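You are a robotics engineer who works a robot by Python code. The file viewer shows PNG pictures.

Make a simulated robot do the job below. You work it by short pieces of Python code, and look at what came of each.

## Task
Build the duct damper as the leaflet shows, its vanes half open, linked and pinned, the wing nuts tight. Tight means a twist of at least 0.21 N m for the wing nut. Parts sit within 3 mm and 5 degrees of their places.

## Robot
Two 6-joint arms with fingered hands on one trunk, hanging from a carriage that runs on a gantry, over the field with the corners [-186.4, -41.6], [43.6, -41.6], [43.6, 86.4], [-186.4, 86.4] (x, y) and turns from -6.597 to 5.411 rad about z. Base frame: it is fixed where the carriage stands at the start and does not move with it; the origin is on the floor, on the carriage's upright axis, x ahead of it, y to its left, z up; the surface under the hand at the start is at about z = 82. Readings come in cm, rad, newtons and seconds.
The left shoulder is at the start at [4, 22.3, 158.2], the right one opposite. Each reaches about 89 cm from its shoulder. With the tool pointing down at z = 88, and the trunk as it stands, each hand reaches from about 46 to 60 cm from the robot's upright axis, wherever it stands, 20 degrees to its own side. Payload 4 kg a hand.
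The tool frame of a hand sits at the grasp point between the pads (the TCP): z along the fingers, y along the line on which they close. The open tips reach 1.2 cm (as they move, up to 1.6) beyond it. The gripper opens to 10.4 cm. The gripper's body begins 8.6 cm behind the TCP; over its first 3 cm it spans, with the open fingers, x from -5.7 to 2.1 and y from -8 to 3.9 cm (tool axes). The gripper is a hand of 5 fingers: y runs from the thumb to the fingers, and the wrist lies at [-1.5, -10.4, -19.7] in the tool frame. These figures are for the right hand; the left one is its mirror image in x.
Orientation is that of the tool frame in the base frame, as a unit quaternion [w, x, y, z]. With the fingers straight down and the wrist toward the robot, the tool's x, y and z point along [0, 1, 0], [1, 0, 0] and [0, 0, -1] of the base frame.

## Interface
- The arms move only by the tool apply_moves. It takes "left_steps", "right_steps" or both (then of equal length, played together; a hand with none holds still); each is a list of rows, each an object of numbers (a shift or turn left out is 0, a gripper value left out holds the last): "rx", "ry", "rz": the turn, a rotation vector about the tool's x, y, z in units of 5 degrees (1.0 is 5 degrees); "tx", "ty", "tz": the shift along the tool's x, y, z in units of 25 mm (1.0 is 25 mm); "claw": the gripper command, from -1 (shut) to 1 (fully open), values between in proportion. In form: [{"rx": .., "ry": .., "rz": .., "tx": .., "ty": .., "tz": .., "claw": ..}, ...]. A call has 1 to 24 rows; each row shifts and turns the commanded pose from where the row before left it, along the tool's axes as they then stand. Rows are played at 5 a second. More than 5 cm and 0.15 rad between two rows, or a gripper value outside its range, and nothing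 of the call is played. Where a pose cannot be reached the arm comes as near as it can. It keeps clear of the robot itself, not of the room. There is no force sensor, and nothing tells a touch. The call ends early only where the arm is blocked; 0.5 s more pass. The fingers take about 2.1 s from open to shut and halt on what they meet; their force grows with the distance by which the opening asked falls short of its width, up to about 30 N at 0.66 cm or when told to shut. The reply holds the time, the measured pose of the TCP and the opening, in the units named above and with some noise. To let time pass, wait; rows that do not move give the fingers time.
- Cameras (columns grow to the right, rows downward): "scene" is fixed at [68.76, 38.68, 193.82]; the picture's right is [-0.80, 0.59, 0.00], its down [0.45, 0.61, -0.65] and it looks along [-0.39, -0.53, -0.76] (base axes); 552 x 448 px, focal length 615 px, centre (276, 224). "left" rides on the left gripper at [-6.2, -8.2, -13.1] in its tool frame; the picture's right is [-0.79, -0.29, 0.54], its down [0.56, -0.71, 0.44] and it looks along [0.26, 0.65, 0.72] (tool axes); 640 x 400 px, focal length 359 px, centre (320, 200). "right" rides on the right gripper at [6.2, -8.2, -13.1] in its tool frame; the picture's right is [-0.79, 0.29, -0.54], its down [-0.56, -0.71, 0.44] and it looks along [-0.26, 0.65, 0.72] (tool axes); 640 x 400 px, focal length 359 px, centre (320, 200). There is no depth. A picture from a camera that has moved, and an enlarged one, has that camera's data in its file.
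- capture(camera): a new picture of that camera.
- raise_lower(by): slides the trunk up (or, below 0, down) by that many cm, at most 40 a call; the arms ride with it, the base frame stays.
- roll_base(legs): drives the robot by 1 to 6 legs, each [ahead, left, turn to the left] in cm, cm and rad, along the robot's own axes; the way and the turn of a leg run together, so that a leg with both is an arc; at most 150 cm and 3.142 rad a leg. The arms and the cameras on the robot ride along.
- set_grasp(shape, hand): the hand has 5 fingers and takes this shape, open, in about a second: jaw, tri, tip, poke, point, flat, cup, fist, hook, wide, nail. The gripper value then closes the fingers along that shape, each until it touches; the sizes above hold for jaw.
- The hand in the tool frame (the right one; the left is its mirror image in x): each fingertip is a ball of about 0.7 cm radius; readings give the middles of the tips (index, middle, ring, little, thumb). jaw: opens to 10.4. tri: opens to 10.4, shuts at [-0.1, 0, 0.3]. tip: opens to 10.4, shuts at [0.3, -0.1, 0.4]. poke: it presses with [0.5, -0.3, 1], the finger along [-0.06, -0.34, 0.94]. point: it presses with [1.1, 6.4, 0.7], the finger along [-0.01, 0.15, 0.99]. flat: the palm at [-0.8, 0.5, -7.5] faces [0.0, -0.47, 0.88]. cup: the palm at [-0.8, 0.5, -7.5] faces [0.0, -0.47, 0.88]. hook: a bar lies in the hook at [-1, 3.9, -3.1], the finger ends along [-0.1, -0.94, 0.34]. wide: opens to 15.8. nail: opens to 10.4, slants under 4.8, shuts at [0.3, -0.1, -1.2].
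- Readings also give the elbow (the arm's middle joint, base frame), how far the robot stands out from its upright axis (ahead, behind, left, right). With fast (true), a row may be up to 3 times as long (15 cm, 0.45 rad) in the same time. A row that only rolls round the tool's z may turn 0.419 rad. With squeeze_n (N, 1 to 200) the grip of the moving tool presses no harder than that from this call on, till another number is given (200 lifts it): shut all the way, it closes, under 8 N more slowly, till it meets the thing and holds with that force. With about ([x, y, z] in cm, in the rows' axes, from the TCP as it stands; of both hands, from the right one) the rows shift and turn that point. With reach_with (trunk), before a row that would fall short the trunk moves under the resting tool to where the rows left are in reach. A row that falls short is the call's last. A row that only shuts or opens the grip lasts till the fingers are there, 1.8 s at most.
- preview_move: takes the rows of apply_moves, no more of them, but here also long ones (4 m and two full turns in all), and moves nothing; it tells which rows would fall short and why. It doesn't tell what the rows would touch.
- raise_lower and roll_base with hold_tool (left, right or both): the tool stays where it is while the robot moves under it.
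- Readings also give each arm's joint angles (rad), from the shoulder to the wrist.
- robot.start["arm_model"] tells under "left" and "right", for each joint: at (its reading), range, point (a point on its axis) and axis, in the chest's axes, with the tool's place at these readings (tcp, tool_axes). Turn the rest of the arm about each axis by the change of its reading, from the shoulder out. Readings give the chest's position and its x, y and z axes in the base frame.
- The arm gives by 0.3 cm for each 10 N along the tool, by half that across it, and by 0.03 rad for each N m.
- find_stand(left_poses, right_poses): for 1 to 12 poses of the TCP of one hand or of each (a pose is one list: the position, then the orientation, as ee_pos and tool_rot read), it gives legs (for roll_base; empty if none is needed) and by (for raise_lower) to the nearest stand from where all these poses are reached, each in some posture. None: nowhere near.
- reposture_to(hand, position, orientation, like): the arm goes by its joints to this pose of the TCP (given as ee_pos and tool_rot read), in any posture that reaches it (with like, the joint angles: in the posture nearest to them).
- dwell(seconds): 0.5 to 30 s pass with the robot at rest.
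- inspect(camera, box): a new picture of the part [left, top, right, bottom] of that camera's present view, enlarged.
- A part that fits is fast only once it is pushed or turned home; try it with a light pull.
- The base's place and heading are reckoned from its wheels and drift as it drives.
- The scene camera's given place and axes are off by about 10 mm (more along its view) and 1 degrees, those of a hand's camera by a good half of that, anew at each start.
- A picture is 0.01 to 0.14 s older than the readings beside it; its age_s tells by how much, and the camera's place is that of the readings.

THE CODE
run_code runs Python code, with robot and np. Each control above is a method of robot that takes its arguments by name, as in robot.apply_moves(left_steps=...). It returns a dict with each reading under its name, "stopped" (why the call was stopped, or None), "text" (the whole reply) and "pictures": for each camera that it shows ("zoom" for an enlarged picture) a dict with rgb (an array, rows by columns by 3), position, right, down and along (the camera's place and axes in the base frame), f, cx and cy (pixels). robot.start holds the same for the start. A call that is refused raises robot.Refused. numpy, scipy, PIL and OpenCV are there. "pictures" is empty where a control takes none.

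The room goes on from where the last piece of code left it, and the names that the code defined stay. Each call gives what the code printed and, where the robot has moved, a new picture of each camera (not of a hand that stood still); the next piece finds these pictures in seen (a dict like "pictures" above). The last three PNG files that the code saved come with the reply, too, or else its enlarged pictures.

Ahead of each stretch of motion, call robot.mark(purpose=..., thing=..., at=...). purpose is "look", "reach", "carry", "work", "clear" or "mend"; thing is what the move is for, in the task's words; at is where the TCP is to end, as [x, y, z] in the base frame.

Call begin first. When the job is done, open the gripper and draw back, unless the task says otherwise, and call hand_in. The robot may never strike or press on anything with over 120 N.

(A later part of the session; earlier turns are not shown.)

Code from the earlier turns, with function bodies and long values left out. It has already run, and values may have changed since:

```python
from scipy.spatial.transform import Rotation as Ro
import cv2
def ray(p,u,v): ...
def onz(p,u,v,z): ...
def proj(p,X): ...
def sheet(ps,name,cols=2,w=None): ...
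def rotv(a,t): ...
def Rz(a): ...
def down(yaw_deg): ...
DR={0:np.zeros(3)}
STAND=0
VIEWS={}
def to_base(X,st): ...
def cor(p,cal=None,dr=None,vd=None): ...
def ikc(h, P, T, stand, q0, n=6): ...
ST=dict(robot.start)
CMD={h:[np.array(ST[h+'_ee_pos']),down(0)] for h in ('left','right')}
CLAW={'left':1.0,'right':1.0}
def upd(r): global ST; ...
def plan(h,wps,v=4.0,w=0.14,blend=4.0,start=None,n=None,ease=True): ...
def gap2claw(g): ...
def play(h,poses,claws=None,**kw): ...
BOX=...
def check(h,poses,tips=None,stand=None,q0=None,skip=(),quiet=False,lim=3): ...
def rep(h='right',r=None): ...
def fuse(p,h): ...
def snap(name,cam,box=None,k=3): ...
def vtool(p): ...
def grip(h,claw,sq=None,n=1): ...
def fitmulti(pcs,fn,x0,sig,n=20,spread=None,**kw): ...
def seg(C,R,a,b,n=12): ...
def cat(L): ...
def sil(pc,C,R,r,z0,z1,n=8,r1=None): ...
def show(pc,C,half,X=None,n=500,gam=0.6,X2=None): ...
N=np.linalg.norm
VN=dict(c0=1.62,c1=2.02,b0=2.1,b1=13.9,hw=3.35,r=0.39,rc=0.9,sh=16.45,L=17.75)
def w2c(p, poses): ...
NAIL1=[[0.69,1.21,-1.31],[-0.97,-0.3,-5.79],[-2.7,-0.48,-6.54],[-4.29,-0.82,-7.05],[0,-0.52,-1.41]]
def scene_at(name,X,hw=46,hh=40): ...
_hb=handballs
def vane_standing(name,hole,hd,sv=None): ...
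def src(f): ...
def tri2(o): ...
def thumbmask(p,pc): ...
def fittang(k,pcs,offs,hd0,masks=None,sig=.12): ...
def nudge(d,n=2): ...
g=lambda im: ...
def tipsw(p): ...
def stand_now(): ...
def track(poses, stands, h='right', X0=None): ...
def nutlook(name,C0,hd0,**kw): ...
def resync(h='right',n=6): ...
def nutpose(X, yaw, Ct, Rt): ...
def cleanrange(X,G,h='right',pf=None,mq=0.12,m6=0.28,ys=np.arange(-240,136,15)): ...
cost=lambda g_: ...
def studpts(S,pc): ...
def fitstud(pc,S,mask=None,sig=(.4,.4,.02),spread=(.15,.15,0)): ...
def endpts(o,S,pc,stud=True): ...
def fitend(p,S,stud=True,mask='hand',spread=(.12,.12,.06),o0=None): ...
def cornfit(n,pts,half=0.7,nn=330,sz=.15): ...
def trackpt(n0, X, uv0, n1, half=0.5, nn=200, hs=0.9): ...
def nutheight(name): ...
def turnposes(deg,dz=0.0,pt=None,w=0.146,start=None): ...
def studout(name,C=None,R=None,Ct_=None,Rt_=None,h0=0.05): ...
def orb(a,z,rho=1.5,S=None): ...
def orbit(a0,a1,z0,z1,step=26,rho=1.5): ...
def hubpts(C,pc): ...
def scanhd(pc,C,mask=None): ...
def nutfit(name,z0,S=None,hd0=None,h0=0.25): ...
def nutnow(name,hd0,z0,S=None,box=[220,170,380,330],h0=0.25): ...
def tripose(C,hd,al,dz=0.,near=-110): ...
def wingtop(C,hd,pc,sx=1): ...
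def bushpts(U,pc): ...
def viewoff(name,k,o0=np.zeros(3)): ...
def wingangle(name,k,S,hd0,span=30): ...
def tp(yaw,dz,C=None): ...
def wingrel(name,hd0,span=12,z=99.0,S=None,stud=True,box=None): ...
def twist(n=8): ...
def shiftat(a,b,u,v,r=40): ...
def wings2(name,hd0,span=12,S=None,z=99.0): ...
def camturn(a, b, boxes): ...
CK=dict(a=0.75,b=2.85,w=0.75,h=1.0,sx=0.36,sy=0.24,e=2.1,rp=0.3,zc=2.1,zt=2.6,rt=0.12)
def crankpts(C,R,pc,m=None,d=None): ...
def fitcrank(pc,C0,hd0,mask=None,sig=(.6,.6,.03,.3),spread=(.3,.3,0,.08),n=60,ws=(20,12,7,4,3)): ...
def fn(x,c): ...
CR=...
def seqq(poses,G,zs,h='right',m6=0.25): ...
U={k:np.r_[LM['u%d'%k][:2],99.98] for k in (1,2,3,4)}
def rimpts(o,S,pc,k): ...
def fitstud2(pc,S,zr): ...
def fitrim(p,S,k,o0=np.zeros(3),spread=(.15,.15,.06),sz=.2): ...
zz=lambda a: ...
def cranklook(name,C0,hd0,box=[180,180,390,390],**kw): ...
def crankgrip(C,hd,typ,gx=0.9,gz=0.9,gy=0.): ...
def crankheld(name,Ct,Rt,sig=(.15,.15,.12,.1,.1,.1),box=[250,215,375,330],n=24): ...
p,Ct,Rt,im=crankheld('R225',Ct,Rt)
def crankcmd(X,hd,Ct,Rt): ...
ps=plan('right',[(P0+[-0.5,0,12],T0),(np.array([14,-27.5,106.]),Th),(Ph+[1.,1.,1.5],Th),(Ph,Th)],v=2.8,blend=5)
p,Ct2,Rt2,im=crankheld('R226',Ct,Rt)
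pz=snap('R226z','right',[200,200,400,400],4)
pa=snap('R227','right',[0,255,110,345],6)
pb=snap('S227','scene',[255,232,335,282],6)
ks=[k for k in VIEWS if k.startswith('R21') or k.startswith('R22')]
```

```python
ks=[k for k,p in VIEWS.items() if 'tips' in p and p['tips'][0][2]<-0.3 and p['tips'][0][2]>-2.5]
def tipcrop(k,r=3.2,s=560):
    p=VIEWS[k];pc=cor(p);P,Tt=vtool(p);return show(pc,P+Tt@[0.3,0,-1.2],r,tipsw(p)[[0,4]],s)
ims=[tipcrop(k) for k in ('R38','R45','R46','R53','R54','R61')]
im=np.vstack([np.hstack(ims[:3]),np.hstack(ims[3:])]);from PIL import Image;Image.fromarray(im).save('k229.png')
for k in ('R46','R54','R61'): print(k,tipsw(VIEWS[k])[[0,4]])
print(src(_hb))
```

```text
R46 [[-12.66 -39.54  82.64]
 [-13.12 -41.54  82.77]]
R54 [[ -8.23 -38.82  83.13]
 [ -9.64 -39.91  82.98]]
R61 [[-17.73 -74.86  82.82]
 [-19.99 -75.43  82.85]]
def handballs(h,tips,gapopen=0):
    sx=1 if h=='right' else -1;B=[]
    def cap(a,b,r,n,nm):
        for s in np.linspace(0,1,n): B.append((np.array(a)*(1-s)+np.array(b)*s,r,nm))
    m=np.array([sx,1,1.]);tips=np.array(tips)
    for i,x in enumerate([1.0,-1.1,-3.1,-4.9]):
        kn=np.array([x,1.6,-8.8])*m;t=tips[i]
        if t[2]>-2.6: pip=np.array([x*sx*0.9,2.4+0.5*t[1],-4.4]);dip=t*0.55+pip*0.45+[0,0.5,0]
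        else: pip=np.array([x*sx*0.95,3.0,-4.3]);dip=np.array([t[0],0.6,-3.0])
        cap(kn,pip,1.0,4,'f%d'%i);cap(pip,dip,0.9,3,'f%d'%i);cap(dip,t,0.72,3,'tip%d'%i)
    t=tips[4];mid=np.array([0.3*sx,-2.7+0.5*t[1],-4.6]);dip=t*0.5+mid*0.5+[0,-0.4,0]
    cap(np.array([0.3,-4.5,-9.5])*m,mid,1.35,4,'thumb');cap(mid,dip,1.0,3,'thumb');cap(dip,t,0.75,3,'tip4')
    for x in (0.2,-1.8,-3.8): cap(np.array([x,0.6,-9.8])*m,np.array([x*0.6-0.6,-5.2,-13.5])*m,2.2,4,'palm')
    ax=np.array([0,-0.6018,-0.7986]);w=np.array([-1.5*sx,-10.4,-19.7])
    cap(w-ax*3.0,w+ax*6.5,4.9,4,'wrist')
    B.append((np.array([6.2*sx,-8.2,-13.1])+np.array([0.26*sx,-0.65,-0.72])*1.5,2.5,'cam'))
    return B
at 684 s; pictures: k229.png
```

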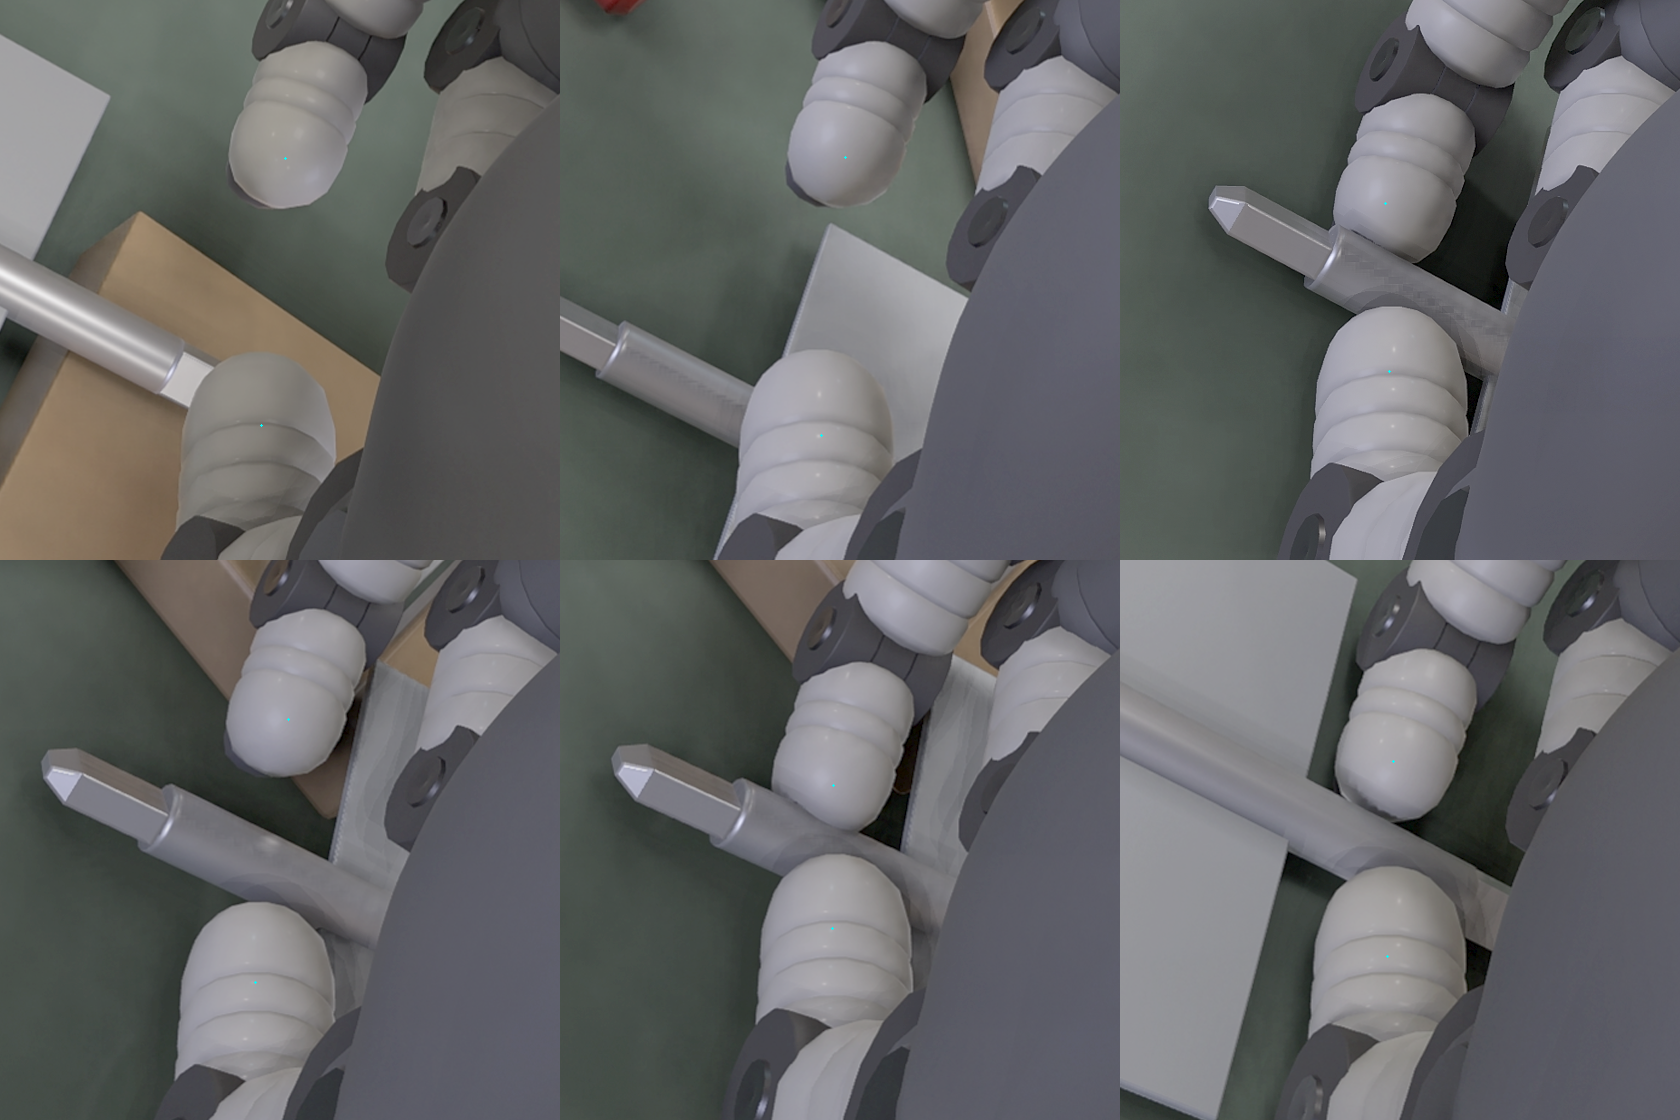

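```python
pa=VIEWS['R227'];pb=VIEWS['S227'];ca,cb=cor(pa),cor(pb)
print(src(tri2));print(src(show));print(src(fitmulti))
ua=np.array([[116,246],[598,286],[567,394],[75,366],[85,414],[559,440]])/1.3
ub=(np.array([[1264,300],[1271,166],[1328,167],[1321,302]])-[960,0])/2
for i in range(4): print(onz(ca,*ua[i],85.0) if 0 else '',end='')
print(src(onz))
```

```text
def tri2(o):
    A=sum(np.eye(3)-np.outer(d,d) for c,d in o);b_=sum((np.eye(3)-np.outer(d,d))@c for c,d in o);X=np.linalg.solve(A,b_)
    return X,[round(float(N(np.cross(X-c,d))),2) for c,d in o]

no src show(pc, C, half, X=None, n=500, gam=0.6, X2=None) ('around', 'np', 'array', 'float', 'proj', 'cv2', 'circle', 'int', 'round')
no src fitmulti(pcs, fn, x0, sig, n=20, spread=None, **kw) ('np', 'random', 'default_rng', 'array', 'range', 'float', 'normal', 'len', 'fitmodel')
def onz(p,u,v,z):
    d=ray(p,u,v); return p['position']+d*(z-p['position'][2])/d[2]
at 684 s; pictures: none, as the robot has not moved
```

```python
pts=[]
for i in range(4):
    X,e=tri2([(ca['position'],ray(ca,*ua[i])/N(ray(ca,*ua[i]))),(cb['position'],ray(cb,*ub[i])/N(ray(cb,*ub[i])))]);print(X,e);pts.append(X)
pts=np.array(pts)
xa=pts[1]+pts[2]-pts[0]-pts[3];xa/=N(xa);za=pts[0]+pts[1]-pts[2]-pts[3];za-=xa*(xa@za);za/=N(za);R3=np.c_[xa,np.cross(za,xa),za];print(R3)
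def boxpts(C,R,pc,d):
    m=CK;lo=np.array([-m['a'],-m['w'],0]);hi=np.array([m['b'],m['w'],m['h']]);L=[]
    vis=lambda ax,s:(d[ax]>hi[ax]) if s else (d[ax]<lo[ax])
    for ax in range(3):
        o=[a for a in range(3) if a!=ax]
        for s0 in (0,1):
            for s1 in (0,1):
                if vis(o[0],s0) or vis(o[1],s1):
                    a=lo.copy();a[o[0]]=(lo,hi)[s0][o[0]];a[o[1]]=(lo,hi)[s1][o[1]];b=a.copy();b[ax]=hi[ax];L.append(seg(C,R,a,b,16 if ax==0 else 7))
    Pn=C+R[:,0]*m['e'];L+=sil(pc,Pn,R,m['rp'],1.7,m['zc'],5)
    return cat(L)
sg=np.sign(R3[2,1]);C3=pts.mean(0)-R3@[1.01,sg*.788,.54]
def fitbox(pcs,C0,R0,sig=(.3,.3,.3,.1,.1,.1),masks=None,n=40,ws=(20,12,7,4,3)):
    ds={id(c):R0.T@(c['position']-C0) for c in pcs};pose=lambda x:(C0+x[:3],Ro.from_rotvec(x[3:]).as_matrix()@R0);fn=lambda x,c:boxpts(*pose(x),c,ds[id(c)])
    x,q,sd=fitmulti(pcs,fn,np.zeros(6),sig,n=n,spread=np.array(sig)*.3,masks=masks,gmin=0.006,ws=ws);C,R=pose(x)
    print('box q %.2f'%q,C,'x',R[:,0].round(3),'z',R[:,2].round(3),'hd %.1f'%np.degrees(np.arctan2(R[1,0],R[0,0])),sd.round(2))
    return C,R,[show(c,C+R@[1,0,.8],3,fn(x,c)[0],600) for c in pcs]
C3,R3,ims=fitbox([ca,cb],C3,R3);sheet(ims,'k230.png')
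for v in ([-.78,-sg*.788,0],[2.8,-sg*.788,0],[-.78,-sg*.788,1.08],[2.8,-sg*.788,1.08],[2.1,0,2.66]): print(v,C3+R3@v)
```

```text
[ 17.85 -26.85  85.33] [0.04, 0.04]
[ 15.66 -29.63  84.9 ] [0.01, 0.01]
[ 14.86 -28.95  84.98] [0.01, 0.01]
[ 17.03 -26.19  85.34] [0.03, 0.03]
[[-0.61  0.04  0.79]
 [-0.78  0.11 -0.61]
 [-0.11 -0.99 -0.04]]
box q 0.93 [ 16.6  -26.79  84.2 ] x [-0.63 -0.77 -0.01] z [ 0.77 -0.63 -0.01] hd -129.3 [0.01 0.01 0.02 0.01 0.01 0.  ]
[-0.78, np.float64(0.788), 0] [ 17.09 -26.17  83.42]
[2.8, np.float64(0.788), 0] [ 14.83 -28.94  83.38]
[-0.78, np.float64(0.788), 1.08] [ 17.93 -26.85  83.4 ]
[2.8, np.float64(0.788), 1.08] [ 15.66 -29.62  83.36]
[2.1, 0, 2.66] [ 17.33 -30.1   84.14]
at 684 s; pictures: k230.png
```

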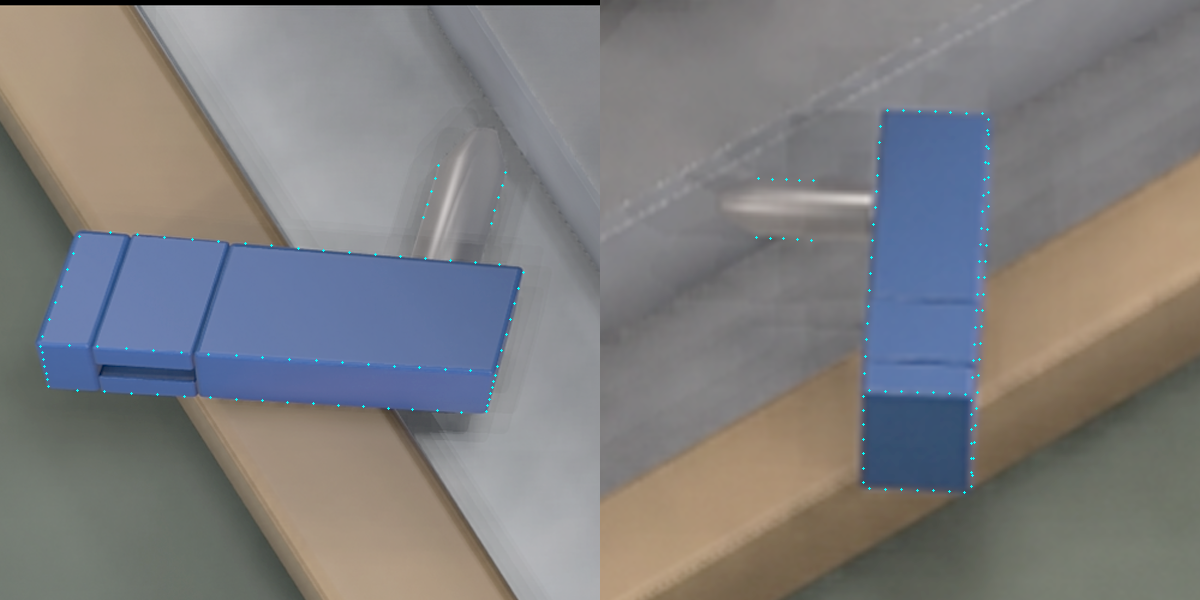

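```python
def camat(name,X,hw=40,hh=40,k=6,cam='right'):
    pc=cor(VIEWS['R226z']) if 0 else None
    r=robot.capture(camera=cam);p=r['pictures'][cam];u,v=proj(p,to_base(X,STAND));u=min(max(u,hw),640-hw);v=min(max(v,hh),400-hh)
    return snap(name,cam,[u-hw,v-hh,u+hw,v+hh],k)
ims=[]
for k,h0 in ((1,62),(2,60),(3,23)):
    p=camat('R228_%d'%k,U[k]+[0,0,.3]);o=viewoff('R228_%d'%k,k);ps_=scene_at('S228_%d'%k,U[k],16,16);os_=viewoff('S228_%d'%k,k)
    ims+=fittang(k,[cor(p),cor(ps_)],[o,os_],h0)
ps_=scene_at('S228_4',U[4],16,16);os_=viewoff('S228_4',4);ims+=fittang(4,[cor(ps_)],[os_],22)
sheet(ims,'k231.png')
print(CR)
```

```text
bush q 0.62 [-0.04 -0.08 -0.  ]
bush q 0.96 [-0.04  0.02 -0.  ]
tang 1 q 0.61 [-0.05 -0.01] hd 61.6 [0.01 0.01]
bush q 0.86 [-0.11 -0.08 -0.  ]
bush q 0.94 [-0.08  0.03 -0.  ]
tang 2 q 0.64 [-0.02 -0.07] hd 59.0 [0.01 0.01]
bush q 0.62 [-0.17 -0.06  0.  ]
bush q 0.94 [-0.09  0.05 -0.  ]
tang 3 q 0.68 [0.01 0.04] hd 18.1 [0.   0.01]
bush q 0.97 [-0.07  0.07 -0.  ]
tang 4 q 0.87 [-0.01  0.04] hd 31.2 [0.03 0.03]
{1: (array([ 39.1 , -56.75,  82.  ]), 18.7), 2: (array([ 34.92, -39.65,  82.  ]), 163.0), 3: (array([ 20.17, -23.92,  82.  ]), 194.3), 4: (array([ 11.13, -23.6 ,  82.  ]), 180.6)}
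at 684 s; pictures: k231.png
```

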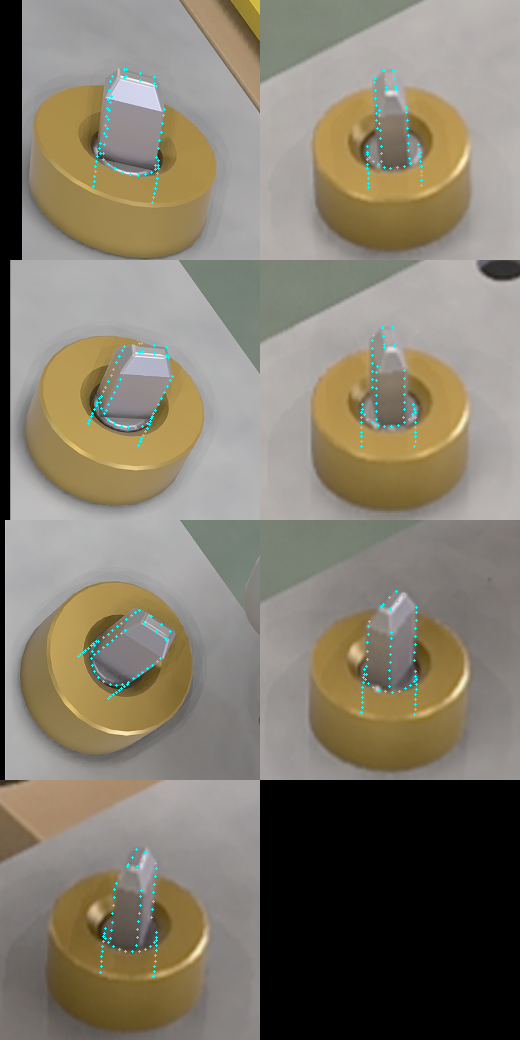

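```python
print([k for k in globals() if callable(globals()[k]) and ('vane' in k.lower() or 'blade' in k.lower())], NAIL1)
NAILW=np.array(NAIL1,float).copy();NAILW[0]=[0.75,2.9,-1.15];NAILW[4]=[0.05,-3.0,-1.3]
NAILH=NAILW.copy();NAILH[0,1]=2.3;NAILH[4,1]=-2.4
def endgrip(C,hd,typ='P',gz=0.75,skew=7.,mid=(0.40,-0.05,-1.23)):
    # typ P: thumb at the pin end; S: thumb at the slot end
    T=down(hd+(180 if typ=='P' else 0)+skew)@rotv(np.array([1.,0,0]),np.radians(-1.5));return np.array(C,float)+Rz(np.radians(hd))@[1.01,0,gz]-T@np.array(mid),T
print(down(0)@(NAILH[0]-NAILH[4]))
s=stand_now();zs=[146,150,154,158.5,162,166,170];stands=[(s[0],s[1],s[2],z) for z in zs]
for nm,poses in (('c4',[endgrip(*CR[4],skew=-8)]),('t3cw',[endgrip(U[3],h,skew=-8) for h in np.arange(200,75,-10)]),('t3ccw',[endgrip(U[3],h,skew=-8) for h in np.arange(20,105,10)]),('t4cw',[endgrip(U[4],h,skew=-8) for h in np.arange(210,75,-10)]),('t4ccw',[endgrip(U[4],h,skew=-8) for h in np.arange(30,105,10)]),('c3',[endgrip([16.6,-26.8,83.6],231,'S',skew=-8)]),('t4S',[endgrip(U[4],h,'S',skew=-8) for h in np.arange(30,105,10)])):
    Q,X=track(poses,stands);print(nm,Q.min(1).round(2),X[3,0].round(2),X[3,-1].round(2))
```

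```text
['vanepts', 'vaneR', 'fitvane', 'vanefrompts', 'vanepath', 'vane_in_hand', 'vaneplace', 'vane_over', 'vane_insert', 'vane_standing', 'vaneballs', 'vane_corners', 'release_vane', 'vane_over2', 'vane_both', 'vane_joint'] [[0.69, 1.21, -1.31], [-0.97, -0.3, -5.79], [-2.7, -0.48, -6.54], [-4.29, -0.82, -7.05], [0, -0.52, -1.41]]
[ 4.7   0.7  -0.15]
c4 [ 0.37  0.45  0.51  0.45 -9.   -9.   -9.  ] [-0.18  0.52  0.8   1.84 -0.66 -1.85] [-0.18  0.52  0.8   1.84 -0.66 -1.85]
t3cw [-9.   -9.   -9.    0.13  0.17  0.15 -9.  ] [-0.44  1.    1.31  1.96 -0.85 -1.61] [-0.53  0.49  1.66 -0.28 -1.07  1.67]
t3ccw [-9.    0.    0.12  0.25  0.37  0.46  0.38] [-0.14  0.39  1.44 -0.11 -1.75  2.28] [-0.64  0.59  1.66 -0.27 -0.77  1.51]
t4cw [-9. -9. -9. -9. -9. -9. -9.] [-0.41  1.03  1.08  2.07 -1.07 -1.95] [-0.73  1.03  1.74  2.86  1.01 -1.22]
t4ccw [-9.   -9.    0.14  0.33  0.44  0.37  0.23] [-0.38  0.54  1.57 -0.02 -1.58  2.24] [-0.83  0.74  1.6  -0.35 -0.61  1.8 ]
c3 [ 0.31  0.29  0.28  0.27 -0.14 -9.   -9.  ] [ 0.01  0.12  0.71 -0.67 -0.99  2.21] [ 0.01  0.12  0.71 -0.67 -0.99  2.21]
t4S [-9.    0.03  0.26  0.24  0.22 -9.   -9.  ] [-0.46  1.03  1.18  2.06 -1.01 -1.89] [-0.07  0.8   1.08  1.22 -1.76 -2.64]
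at 684 s; pictures: none, as the robot has not moved
```

```python
print(VN)
sv=snap('S229','scene',[205,140,365,290],5);ims=[]
for k,h0 in ((1,16),(2,14),(3,-24),(4,-16)):
    for h in (h0,h0+180):
        try:
            C,R,im=vane_standing('S229','h%d'%k,h,sv)
        except Exception as e: print(e)
    ims.append(im)
sheet(ims,'k232.png')
```

```text
{'c0': np.float64(1.593394481941628), 'c1': np.float64(2.007401036808543), 'b0': np.float64(2.0879804542989424), 'b1': np.float64(13.993183826491197), 'hw': np.float64(3.421099474163429), 'r': 0.37, 'rc': np.float64(0.9014760380518777), 'sh': 16.33, 'L': 17.75}
h1 q 0.59 dz -0.02 top off [-0.08  0.22] hd 17.7
h1 q 0.59 dz -0.02 top off [-0.08  0.22] hd 197.7
h2 q 0.60 dz 0.03 top off [-0.04  0.14] hd 18.3
h2 q 0.60 dz 0.03 top off [-0.04  0.14] hd 198.3
h3 q 0.61 dz 0.02 top off [-0.32 -0.11] hd -20.2
h3 q 0.61 dz 0.02 top off [-0.32 -0.11] hd 159.8
h4 q 0.52 dz 0.08 top off [-0.12 -0.13] hd -11.4
h4 q 0.52 dz 0.08 top off [-0.12 -0.13] hd 168.6
at 684 s; pictures: k232.png
```

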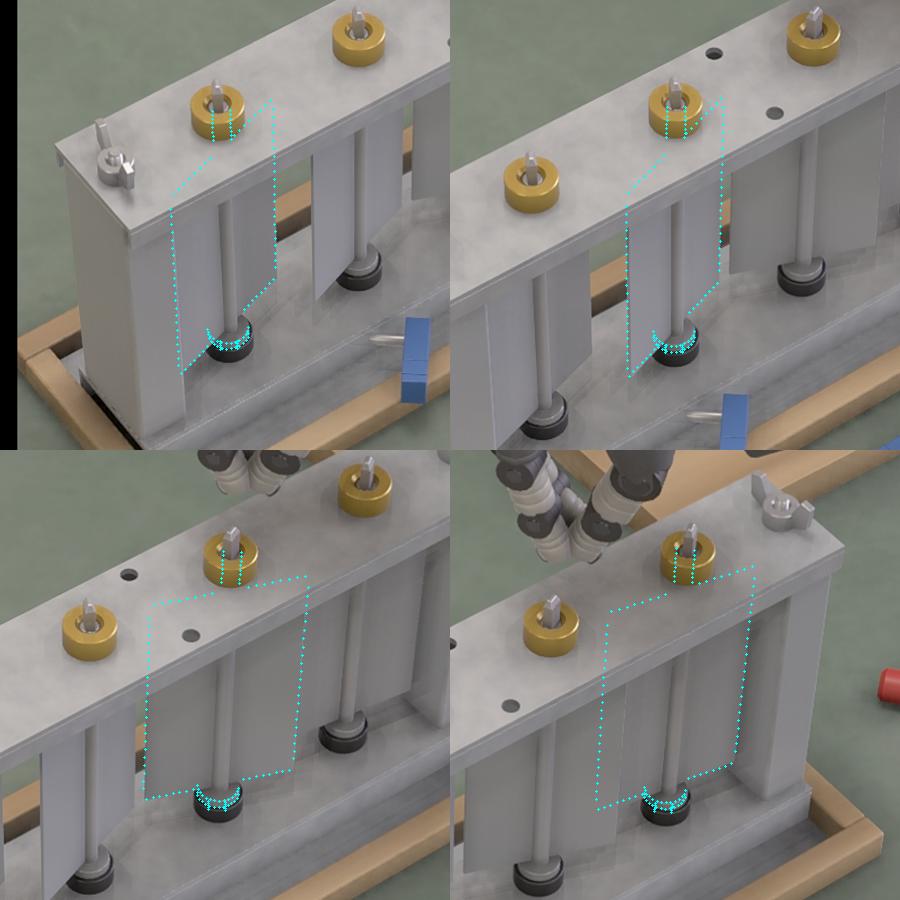

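```python
TH={1:62.7,2:63.3,3:24.8,4:33.6}
BOX['crank3']=([14.7,-30.2,83.4],[18.0,-26.1,85.0])
def tob(PT): return to_base(PT[0],STAND),Rz(-DR[STAND][2])@PT[1]
Pg,Tg=tob(endgrip(*CR[4],skew=-8));print(Pg)
P0,T0=CMD['right']
ps=plan('right',[(np.array([9.,-24,104]),down(-50)),(np.array([10.,-21.5,97]),down(-25)),(Pg+[0,1.0,7],Tg),(Pg+[0,0,2.2],Tg)],v=3.5,w=0.1,blend=5)
q=check('right',ps,tips=NAILW)
check('right',[(Pg,Tg)],tips=NAILW,q0=q)
qq=np.array(ST['right_joint angles'])
for P,T in ps:
    qq=ikc('right',P,T,stand_now(),qq,n=1)[0];print(qq.round(2),end=' ')
```

```text
[ 10.19 -23.99  81.52]
rows 13 ikerr 0.01 maxdq 0.43 qend [-0.3   0.55  0.    1.03  1.74 -0.6  -1.66] min|q6| 0.27 margin 0.16(j1) [(1.3, 'toprail', 'palm', 10), (1.7, 'crank3', 'nailj', 12), (1.9, 'vane3', 'f3', 12), (2.2, 'table', 'tip4', 12), (2.4, 'nest', 'f3', 12)]
rows 1 ikerr 0.00 maxdq 0.22 qend [-0.18  0.52  0.    0.8   1.84 -0.65 -1.85] min|q6| 0.65 margin 0.77(j4) [(-0.0, 'table', 'tip4', 0), (0.2, 'nest', 'f3', 0), (1.1, 'crank3', 'f1', 0), (1.2, 'rail', 'f3', 0), (1.3, 'toprail', 'wrist', 0)]
[-0.9   0.91  0.    1.71 -0.34 -0.39  1.59] [-0.95  0.88  0.    1.78 -0.39 -0.39  1.56] [-0.99  0.84  0.    1.84 -0.4  -0.39  1.45] [-0.97  0.76  0.    1.85 -0.32 -0.34  1.22] [-0.93  0.71  0.    1.83 -0.14 -0.29  0.9 ] [-0.89  0.67  0.    1.82  0.12 -0.27  0.54] [-0.85  0.65  0.    1.8   0.39 -0.27  0.18] [-0.79  0.64  0.    1.76  0.7  -0.29 -0.2 ] [-0.71  0.64  0.    1.67  1.06 -0.33 -0.63] [-0.61  0.63  0.    1.53  1.38 -0.41 -1.04] [-0.47  0.6   0.    1.31  1.6  -0.51 -1.38] [-0.36  0.57  0.    1.13  1.7  -0.57 -1.56] [-0.3   0.55  0.    1.03  1.74 -0.6  -1.66]
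at 684 s; pictures: none, as the robot has not moved
```

```python
robot.mark(purpose='reach',thing='blue crank',at=[10.2,-24.0,81.5])
upd(robot.set_grasp(shape='nail',hand='right'));CLAW['right']=1
play('right',ps,[gap2claw(4.6)]*len(ps));rep();print(ST['right_fingertips'])
p,C,hd=cranklook('R230',*CR[4],box=[170,170,400,400])
sv=snap('S230','scene',[270,200,370,300],6);sheet([g(sv['rgb'])],'k233.png')
```

```text
right t 688.3 P [ 10.31 -24.04  83.7 ] dP [ 0.12 -0.04 -0.02] dR [-0.02 -0.07 -0.23] gap 4.4 q [-0.3   0.55  0.    1.03  1.74 -0.59 -1.65]
[[0.92, 2.9, -1.12], [-0.91, -0.39, -4.69], [-2.64, -0.72, -5.48], [-4.18, -1.05, -6.09], [0.12, -3.07, -1.27]]
crank q 0.77 [ 11.15 -23.72  82.01] hd 180.8
tips in crank frame [[-2.09, -0.16, 2.89], [1.53, 1.15, 6.37], [3.94, -0.24, 2.87]]
at 688 s; pictures: scene, right, R230.png, k233.png
```

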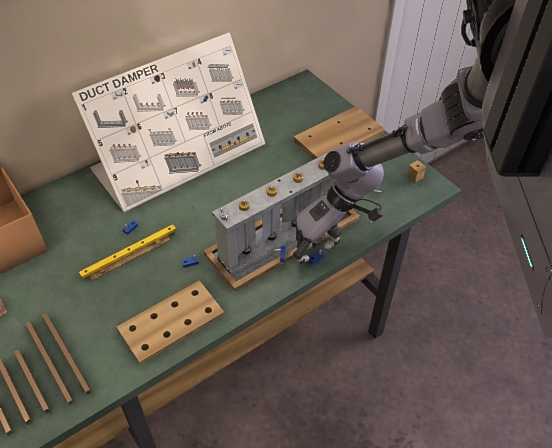

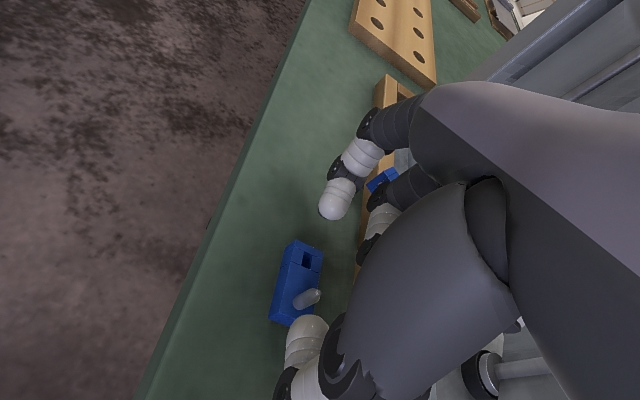

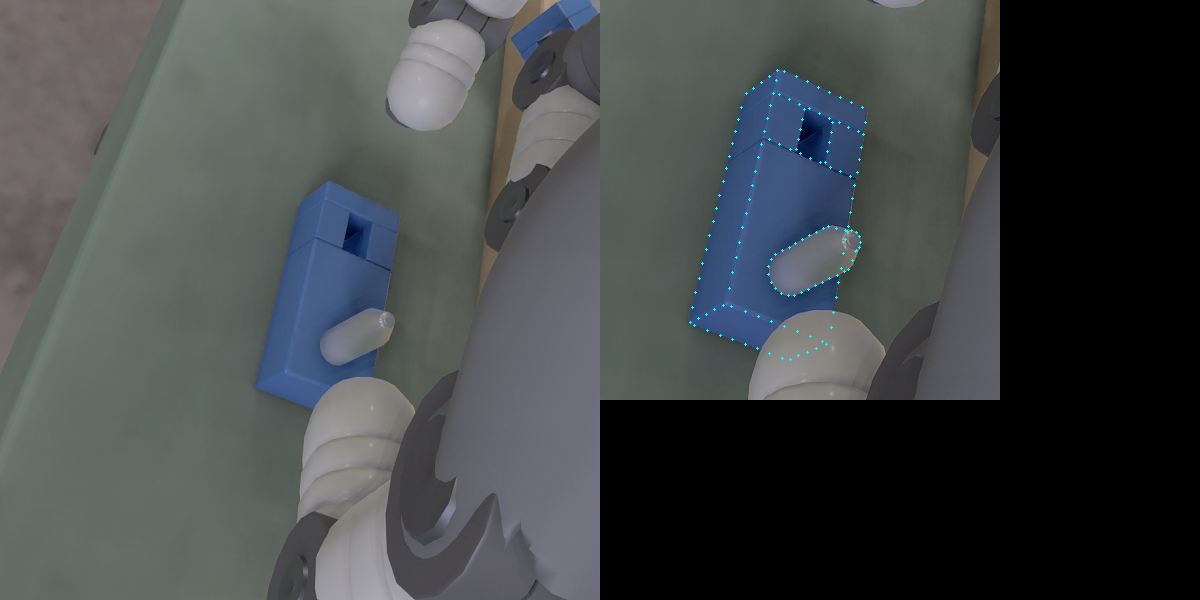

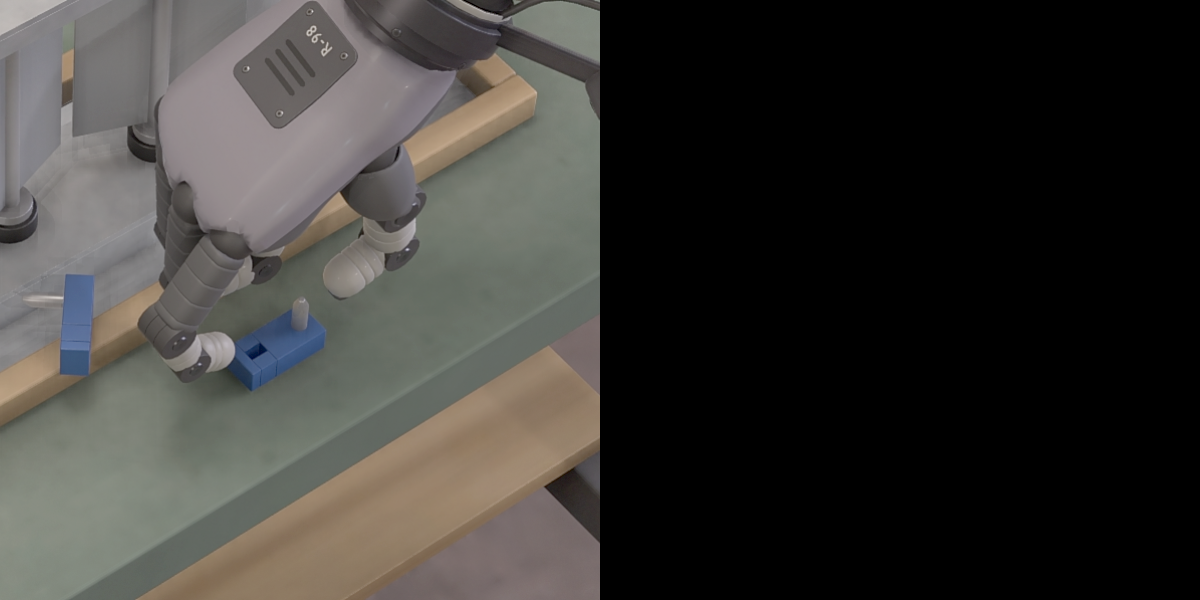

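```python
def tipsto(p,C,hd,z=0.72,xm=1.01,ym=0.,fixyaw=True):
    P,Tt=vtool(p);R=Rz(np.radians(hd));t=(tipsw(p)[[0,4]]-C)@R;m=t.mean(0);d=t[1]-t[0];a=-np.arctan(d[1]/d[0]) if fixyaw else 0
    M=C+R@m;Md=C+R@[xm,ym,z];Q=Rz(a);print('yaw corr %.1f'%np.degrees(a),'shift',Md-M)
    return w2c(p,[(Md+Q@(P-M),Q@Tt)])[0]
Pg,Tg=tipsto(p,C,hd,0.72)
play('right',plan('right',[(Pg+[0,0,1.2],Tg),(Pg,Tg)],v=0.9,blend=0.5));rep()
p,C,hd=cranklook('R231',C,hd,box=[190,190,400,400]);print(ST['right_fingertips'])
```

```text
yaw corr 0.8 shift [-0.08 -0.2  -2.16]
right t 689.3 P [ 10.16 -24.16  81.68] dP [0.05 0.04 0.12] dR [-0.08 -0.1  -0.03] gap 4.41 q [-0.17  0.52  0.    0.79  1.84 -0.67 -1.86]
crank q 0.66 [ 11.15 -23.66  82.07] hd 181.2
tips in crank frame [[-1.93, -0.02, 0.81], [1.68, 1.32, 4.29], [4.1, -0.05, 0.8]]
[[0.92, 2.9, -1.12], [-0.91, -0.39, -4.69], [-2.64, -0.72, -5.48], [-4.18, -1.05, -6.09], [0.12, -3.07, -1.27]]
at 689 s; pictures: scene, right, R231.png
```

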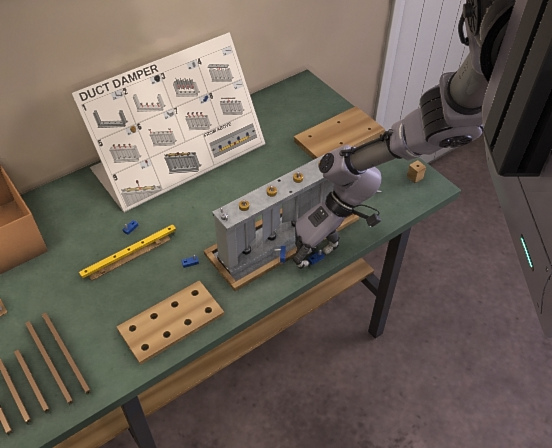

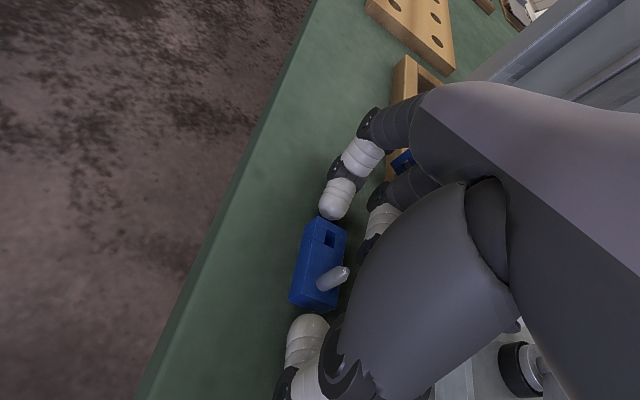

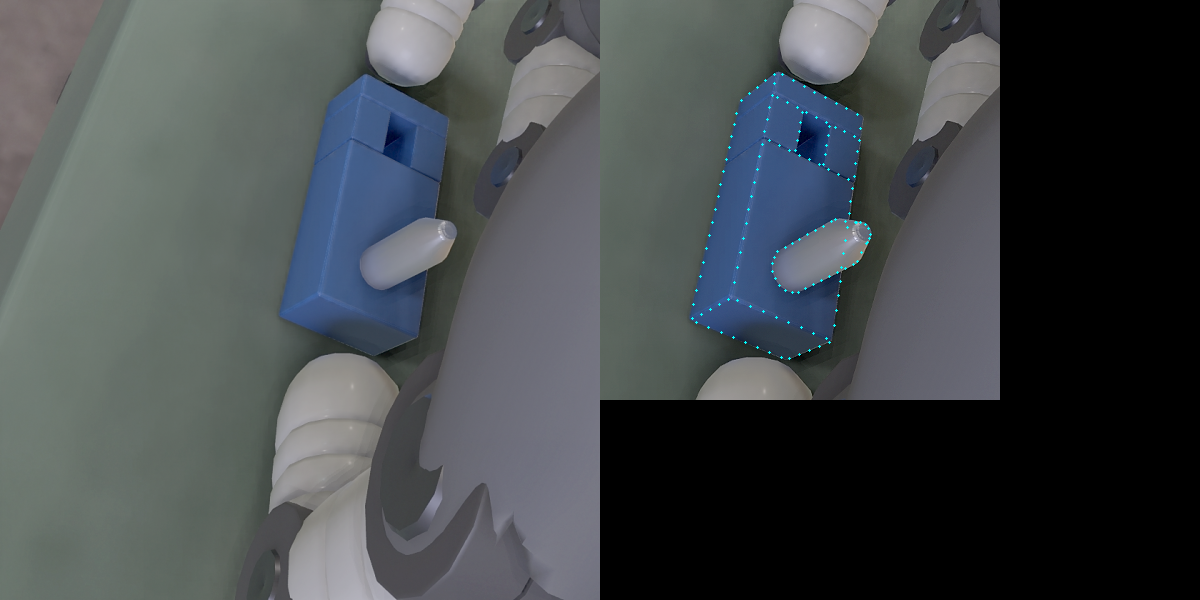

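```python
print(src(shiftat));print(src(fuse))
def tipshift(n0,n1,pts,half=14):
    out=[]
    for X in pts:
        cs=[]
        for n in (n0,n1):
            p=VIEWS[n];pc=cor(p);P,Tt=vtool(p);u,v=proj(pc,P+Tt@X);k=pc['f']/358.9
            M=np.array([[k/6,0,u-half*k],[0,k/6,v-half*k]]);im=cv2.warpAffine(p['rgb'].astype(np.float32).mean(2),M,(half*12,half*12),flags=cv2.INTER_CUBIC|cv2.WARP_INVERSE_MAP);cs.append(im)
        a=cs[0][half*3:-half*3,half*3:-half*3];r=cv2.matchTemplate(cs[1],a,cv2.TM_CCOEFF_NORMED);j,i=np.unravel_index(r.argmax(),r.shape)
        d=N(np.array(X)-[6.2,-8.2,-13.1]);out.append(((np.array([i,j])-half*3)/6/358.9*d).round(3).tolist()+[round(float(r.max()),2)])
    return out
t=VIEWS['R230']['tips'];print(tipshift('R230','R231',[t[0]+[0,.6,-.4],t[4]+[0,-.3,-.3]]))
print(VIEWS['R231']['P'],VIEWS['R231']['cmd'][0],VIEWS['R230']['P'],VIEWS['R230']['cmd'][0])
```

```text
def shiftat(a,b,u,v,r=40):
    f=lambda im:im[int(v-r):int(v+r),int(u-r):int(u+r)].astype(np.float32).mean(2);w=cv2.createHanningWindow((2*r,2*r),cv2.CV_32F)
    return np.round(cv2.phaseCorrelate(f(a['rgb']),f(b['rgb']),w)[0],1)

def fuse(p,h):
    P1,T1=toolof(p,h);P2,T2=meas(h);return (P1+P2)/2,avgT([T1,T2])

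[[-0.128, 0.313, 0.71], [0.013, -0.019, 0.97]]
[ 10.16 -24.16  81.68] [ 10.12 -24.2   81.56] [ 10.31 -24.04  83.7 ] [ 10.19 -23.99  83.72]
at 689 s; pictures: none, as the robot has not moved
```

```python
nudge([0,0,-0.15],1)
grip('right',-1,6);rep();print(ST['right_fingertips'])
p,C,hd=cranklook('R232',C,hd,box=[210,200,400,390])
```

```text
right t 690.5 P [  9.99 -24.29  81.51] dP [-0.12 -0.09  0.1 ] dR [-0.08  0.27 -0.05] gap 3.65 q [-0.17  0.52  0.    0.78  1.83 -0.67 -1.86]
[[0.78, 2.3, -1.24], [-0.91, -0.39, -4.69], [-2.64, -0.72, -5.48], [-4.18, -1.05, -6.09], [-0.01, -2.65, -1.29]]
crank q 0.66 [ 10.86 -23.68  82.08] hd 180.7
tips in crank frame [[-1.44, 0.14, 0.72], [1.52, 1.45, 4.12], [3.57, 0.29, 0.67]]
at 691 s; pictures: scene, right, R232.png
```

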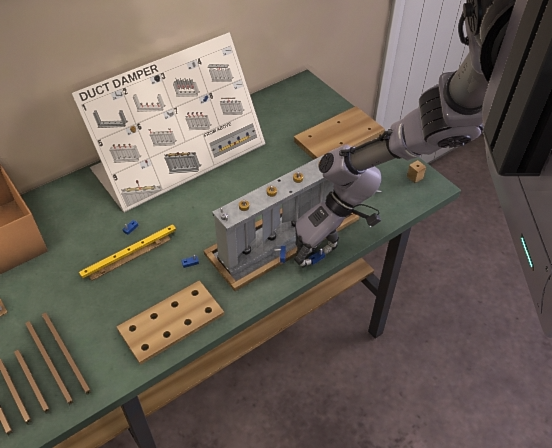

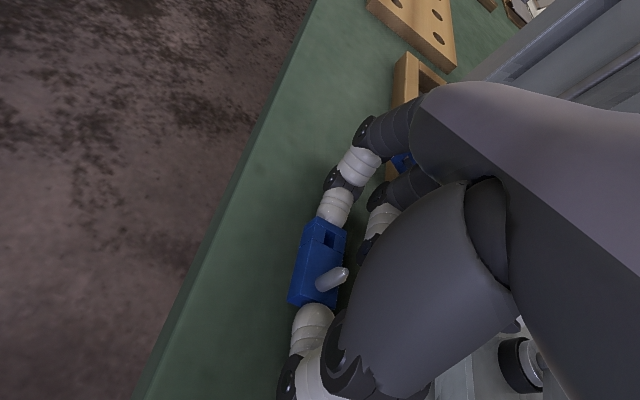

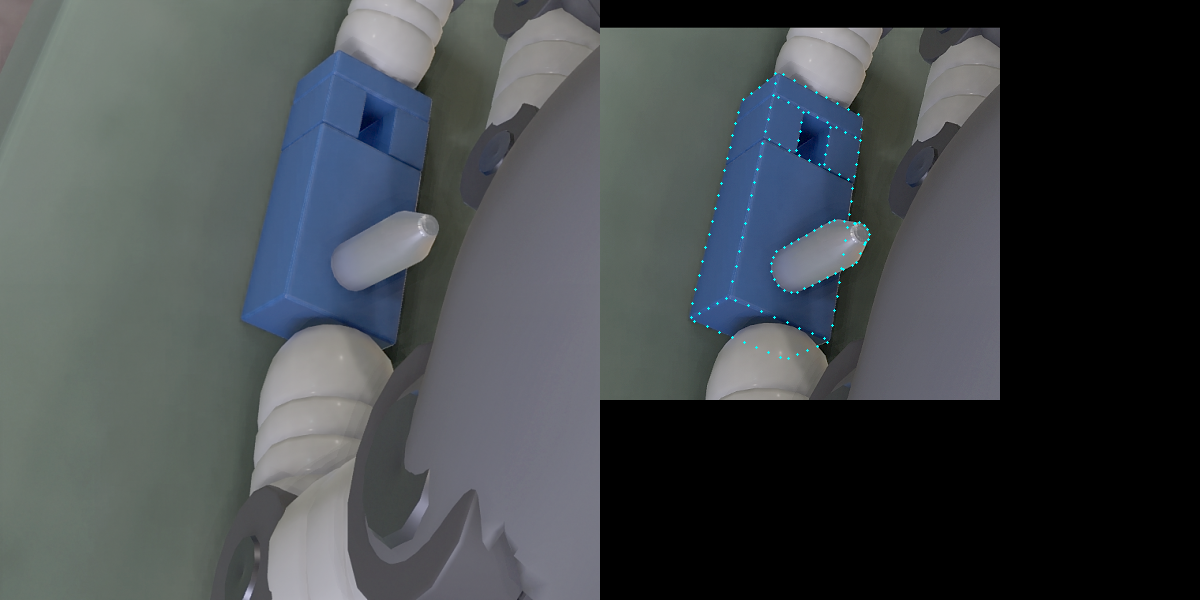

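```python
P,Tt=vtool(p);Ct=Tt.T@(C-P);Rt=Tt.T@Rz(np.radians(hd));print(Ct,Rt)
def ballmask(p,pc,r=0.85):
    t=tipsw(p);P,Tt=vtool(p);cs=[t[4]+Tt@(np.array([0.05,-0.95,-0.5])*k) for k in (0,.5,1,1.5)]
    uv=[proj(pc,c) for c in cs];rr=[r*pc['f']/((c-pc['position'])@pc['along']) for c in cs];tm=thumbmask(p,pc)
    return lambda q: np.any([np.hypot(q[:,0]-a[0],q[:,1]-a[1])<b for a,b in zip(uv,rr)],0)
def held2(name,Ct,Rt,sig=(.15,.15,.1,.08,.12,.08),box=[270,200,370,325],n=24,view=False):
    p=VIEWS[name] if view else snap(name,'right',box,6);pc=cor(p);P,Tt=vtool(p);d0=Rt.T@(np.array([6.2,-8.2,-13.1])-Ct)
    pose=lambda x:(P+Tt@(Ct+x[:3]),Tt@Ro.from_rotvec(x[3:]).as_matrix()@Rt);fn=lambda x,c:crankpts(*pose(x),c,d=d0)
    x,q,sd=fitmulti([pc],fn,np.zeros(6),sig,n=n,spread=np.array(sig)*.4,masks=[ballmask(p,pc)],gmin=0.004,ws=(14,8,5,3,3))
    C,R=pose(x)
    print('held q %.2f'%q,'dx',x[:3],'dr',np.degrees(x[3:]).round(1),'sd',sd[:3].round(2),np.degrees(sd[3:]).round(1),'| base',C,'hd %.1f'%(np.degrees(np.arctan2(R[1,0],R[0,0]))%360),'axis',R[:,2].round(3),'tips',((tipsw(p)[[0,4]]-C)@R).round(2).tolist())
    return p,Tt.T@(C-P),Tt.T@R,show(pc,C+R@[1,0,1],2.6,fn(x,pc)[0],600)
p,Ct,Rt,im0=held2('R232',Ct,Rt,view=True)
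robot.mark(purpose='carry',thing='blue crank onto tang 3',at=[7.6,-33.9,99.5])
P0,T0=CMD['right'];play('right',[(P0+[0,0,z],T0) for z in (0.5,1.3,2.1)]);rep()
p,Ct2,Rt2,im=held2('R233',Ct,Rt);sheet([im0,im],'k234.png')
```

```text
[ 0.74  0.84 -0.55] [[-0.13 -0.99 -0.  ]
 [-0.99  0.13  0.02]
 [-0.02  0.   -1.  ]]
held q 0.79 dx [ 0.02 -0.06 -0.06] dr [ 0.3 -0.6  0.1] sd [0.01 0.02 0.03] [0.2 0.3 0.2] | base [ 10.8  -23.65  82.14] hd 180.6 axis [0.01 0.01 1.  ] tips [[-1.5, 0.17, 0.67], [3.51, 0.33, 0.57]]
right t 691.6 P [ 10.22 -24.19  83.39] dP [ 0.1   0.   -0.12] dR [-0.16  0.06 -0.09] gap 3.13 q [-0.28  0.55  0.    0.99  1.75 -0.61 -1.68]
held q 0.73 dx [-0.05  0.06  0.13] dr [-0.4 -0.4 -1.7] sd [0.01 0.02 0.02] [0.2 0.2 0.1] | base [ 11.08 -23.62  83.89] hd 182.2 axis [-0.    0.02  1.  ] tips [[-1.21, 0.08, 0.73], [3.41, 0.16, 0.81]]
at 692 s; pictures: scene, right, k234.png
```

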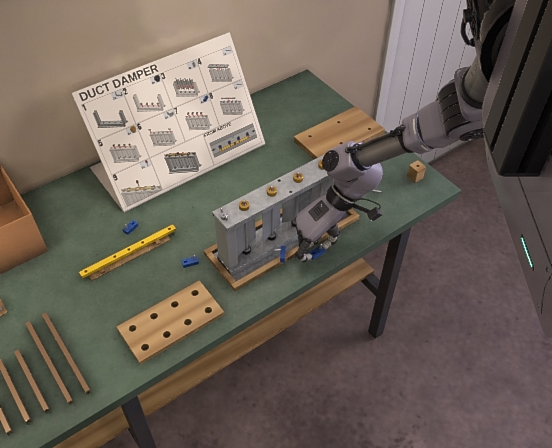

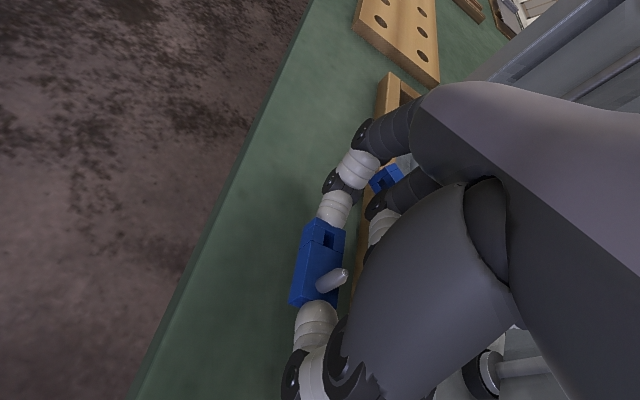

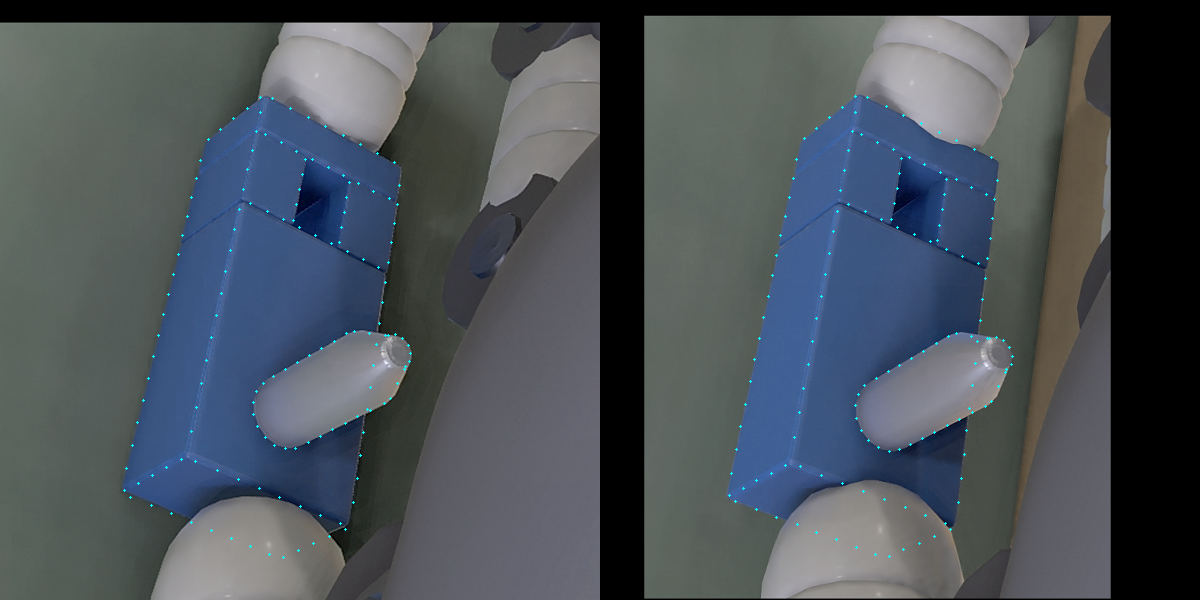

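```python
Ct,Rt=Ct2,Rt2
upd(robot.dwell(seconds=1.0));rep()
p,Ct2,Rt2,im=held2('R234',Ct,Rt)
def marks(Ct,Rt): return [Ct+Rt@v for v in ([0,0,1.08],[2.1,0,2.4],[2.7,-.7,.6],[-.5,-.75,.6])]
a,b=VIEWS['R233'],VIEWS['R234']
P,Tt=vtool(a);pc=cor(a)
for X in marks(Ct,Rt)+[a['tips'][0]+[0,.6,-.5],a['tips'][4]+[0,0,-.3]]:
    u,v=proj(pc,P+Tt@X);print(int(u),int(v),shiftat(a,b,u,v,48)/pc['f']*N(X-[6.2,-8.2,-13.1]))
sheet([im],'k235.png')
```

```text
right t 692.6 P [ 10.2  -24.2   83.39] dP [ 0.08 -0.   -0.12] dR [-0.16  0.05 -0.08] gap 3.12 q [-0.28  0.55  0.    0.99  1.76 -0.62 -1.69]
held q 0.74 dx [-0.    0.02  0.02] dr [-0.1  0.1  0.2] sd [0.01 0.02 0.02] [0.2 0.2 0.1] | base [ 11.07 -23.63  83.87] hd 182.0 axis [-0.01  0.02  1.  ] tips [[-1.2, 0.07, 0.75], [3.42, 0.16, 0.84]]
354 235 [-0.01  0.  ]
430 448 [-0.01  0.  ]
164 585 [-0.01 -0.  ]
240 161 [-0. -0.]
Traceback (most recent call last):
  File "code459", line 8, in <module>
    u,v=proj(pc,P+Tt@X);print(int(u),int(v),shiftat(a,b,u,v,48)/pc['f']*N(X-[6.2,-8.2,-13.1]))
                                            ~~~~~~~^^^^^^^^^^^^
  File "code392", line 6, in shiftat
    return np.round(cv2.phaseCorrelate(f(a['rgb']),f(b['rgb']),w)[0],1)
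                    ~~~~~~~~~~~~~~~~~~^^^^^^^^^^^^^^^^^^^^^^^^^^^
cv2.error: OpenCV(4.12.0) /io/opencv/modules/imgproc/src/phasecorr.cpp:534: error: (-215:Assertion failed) src1.size == window.size in function 'phaseCorrelate'
at 693 s; pictures: scene, 3431_zoom.png, 3432_zoom.png
```

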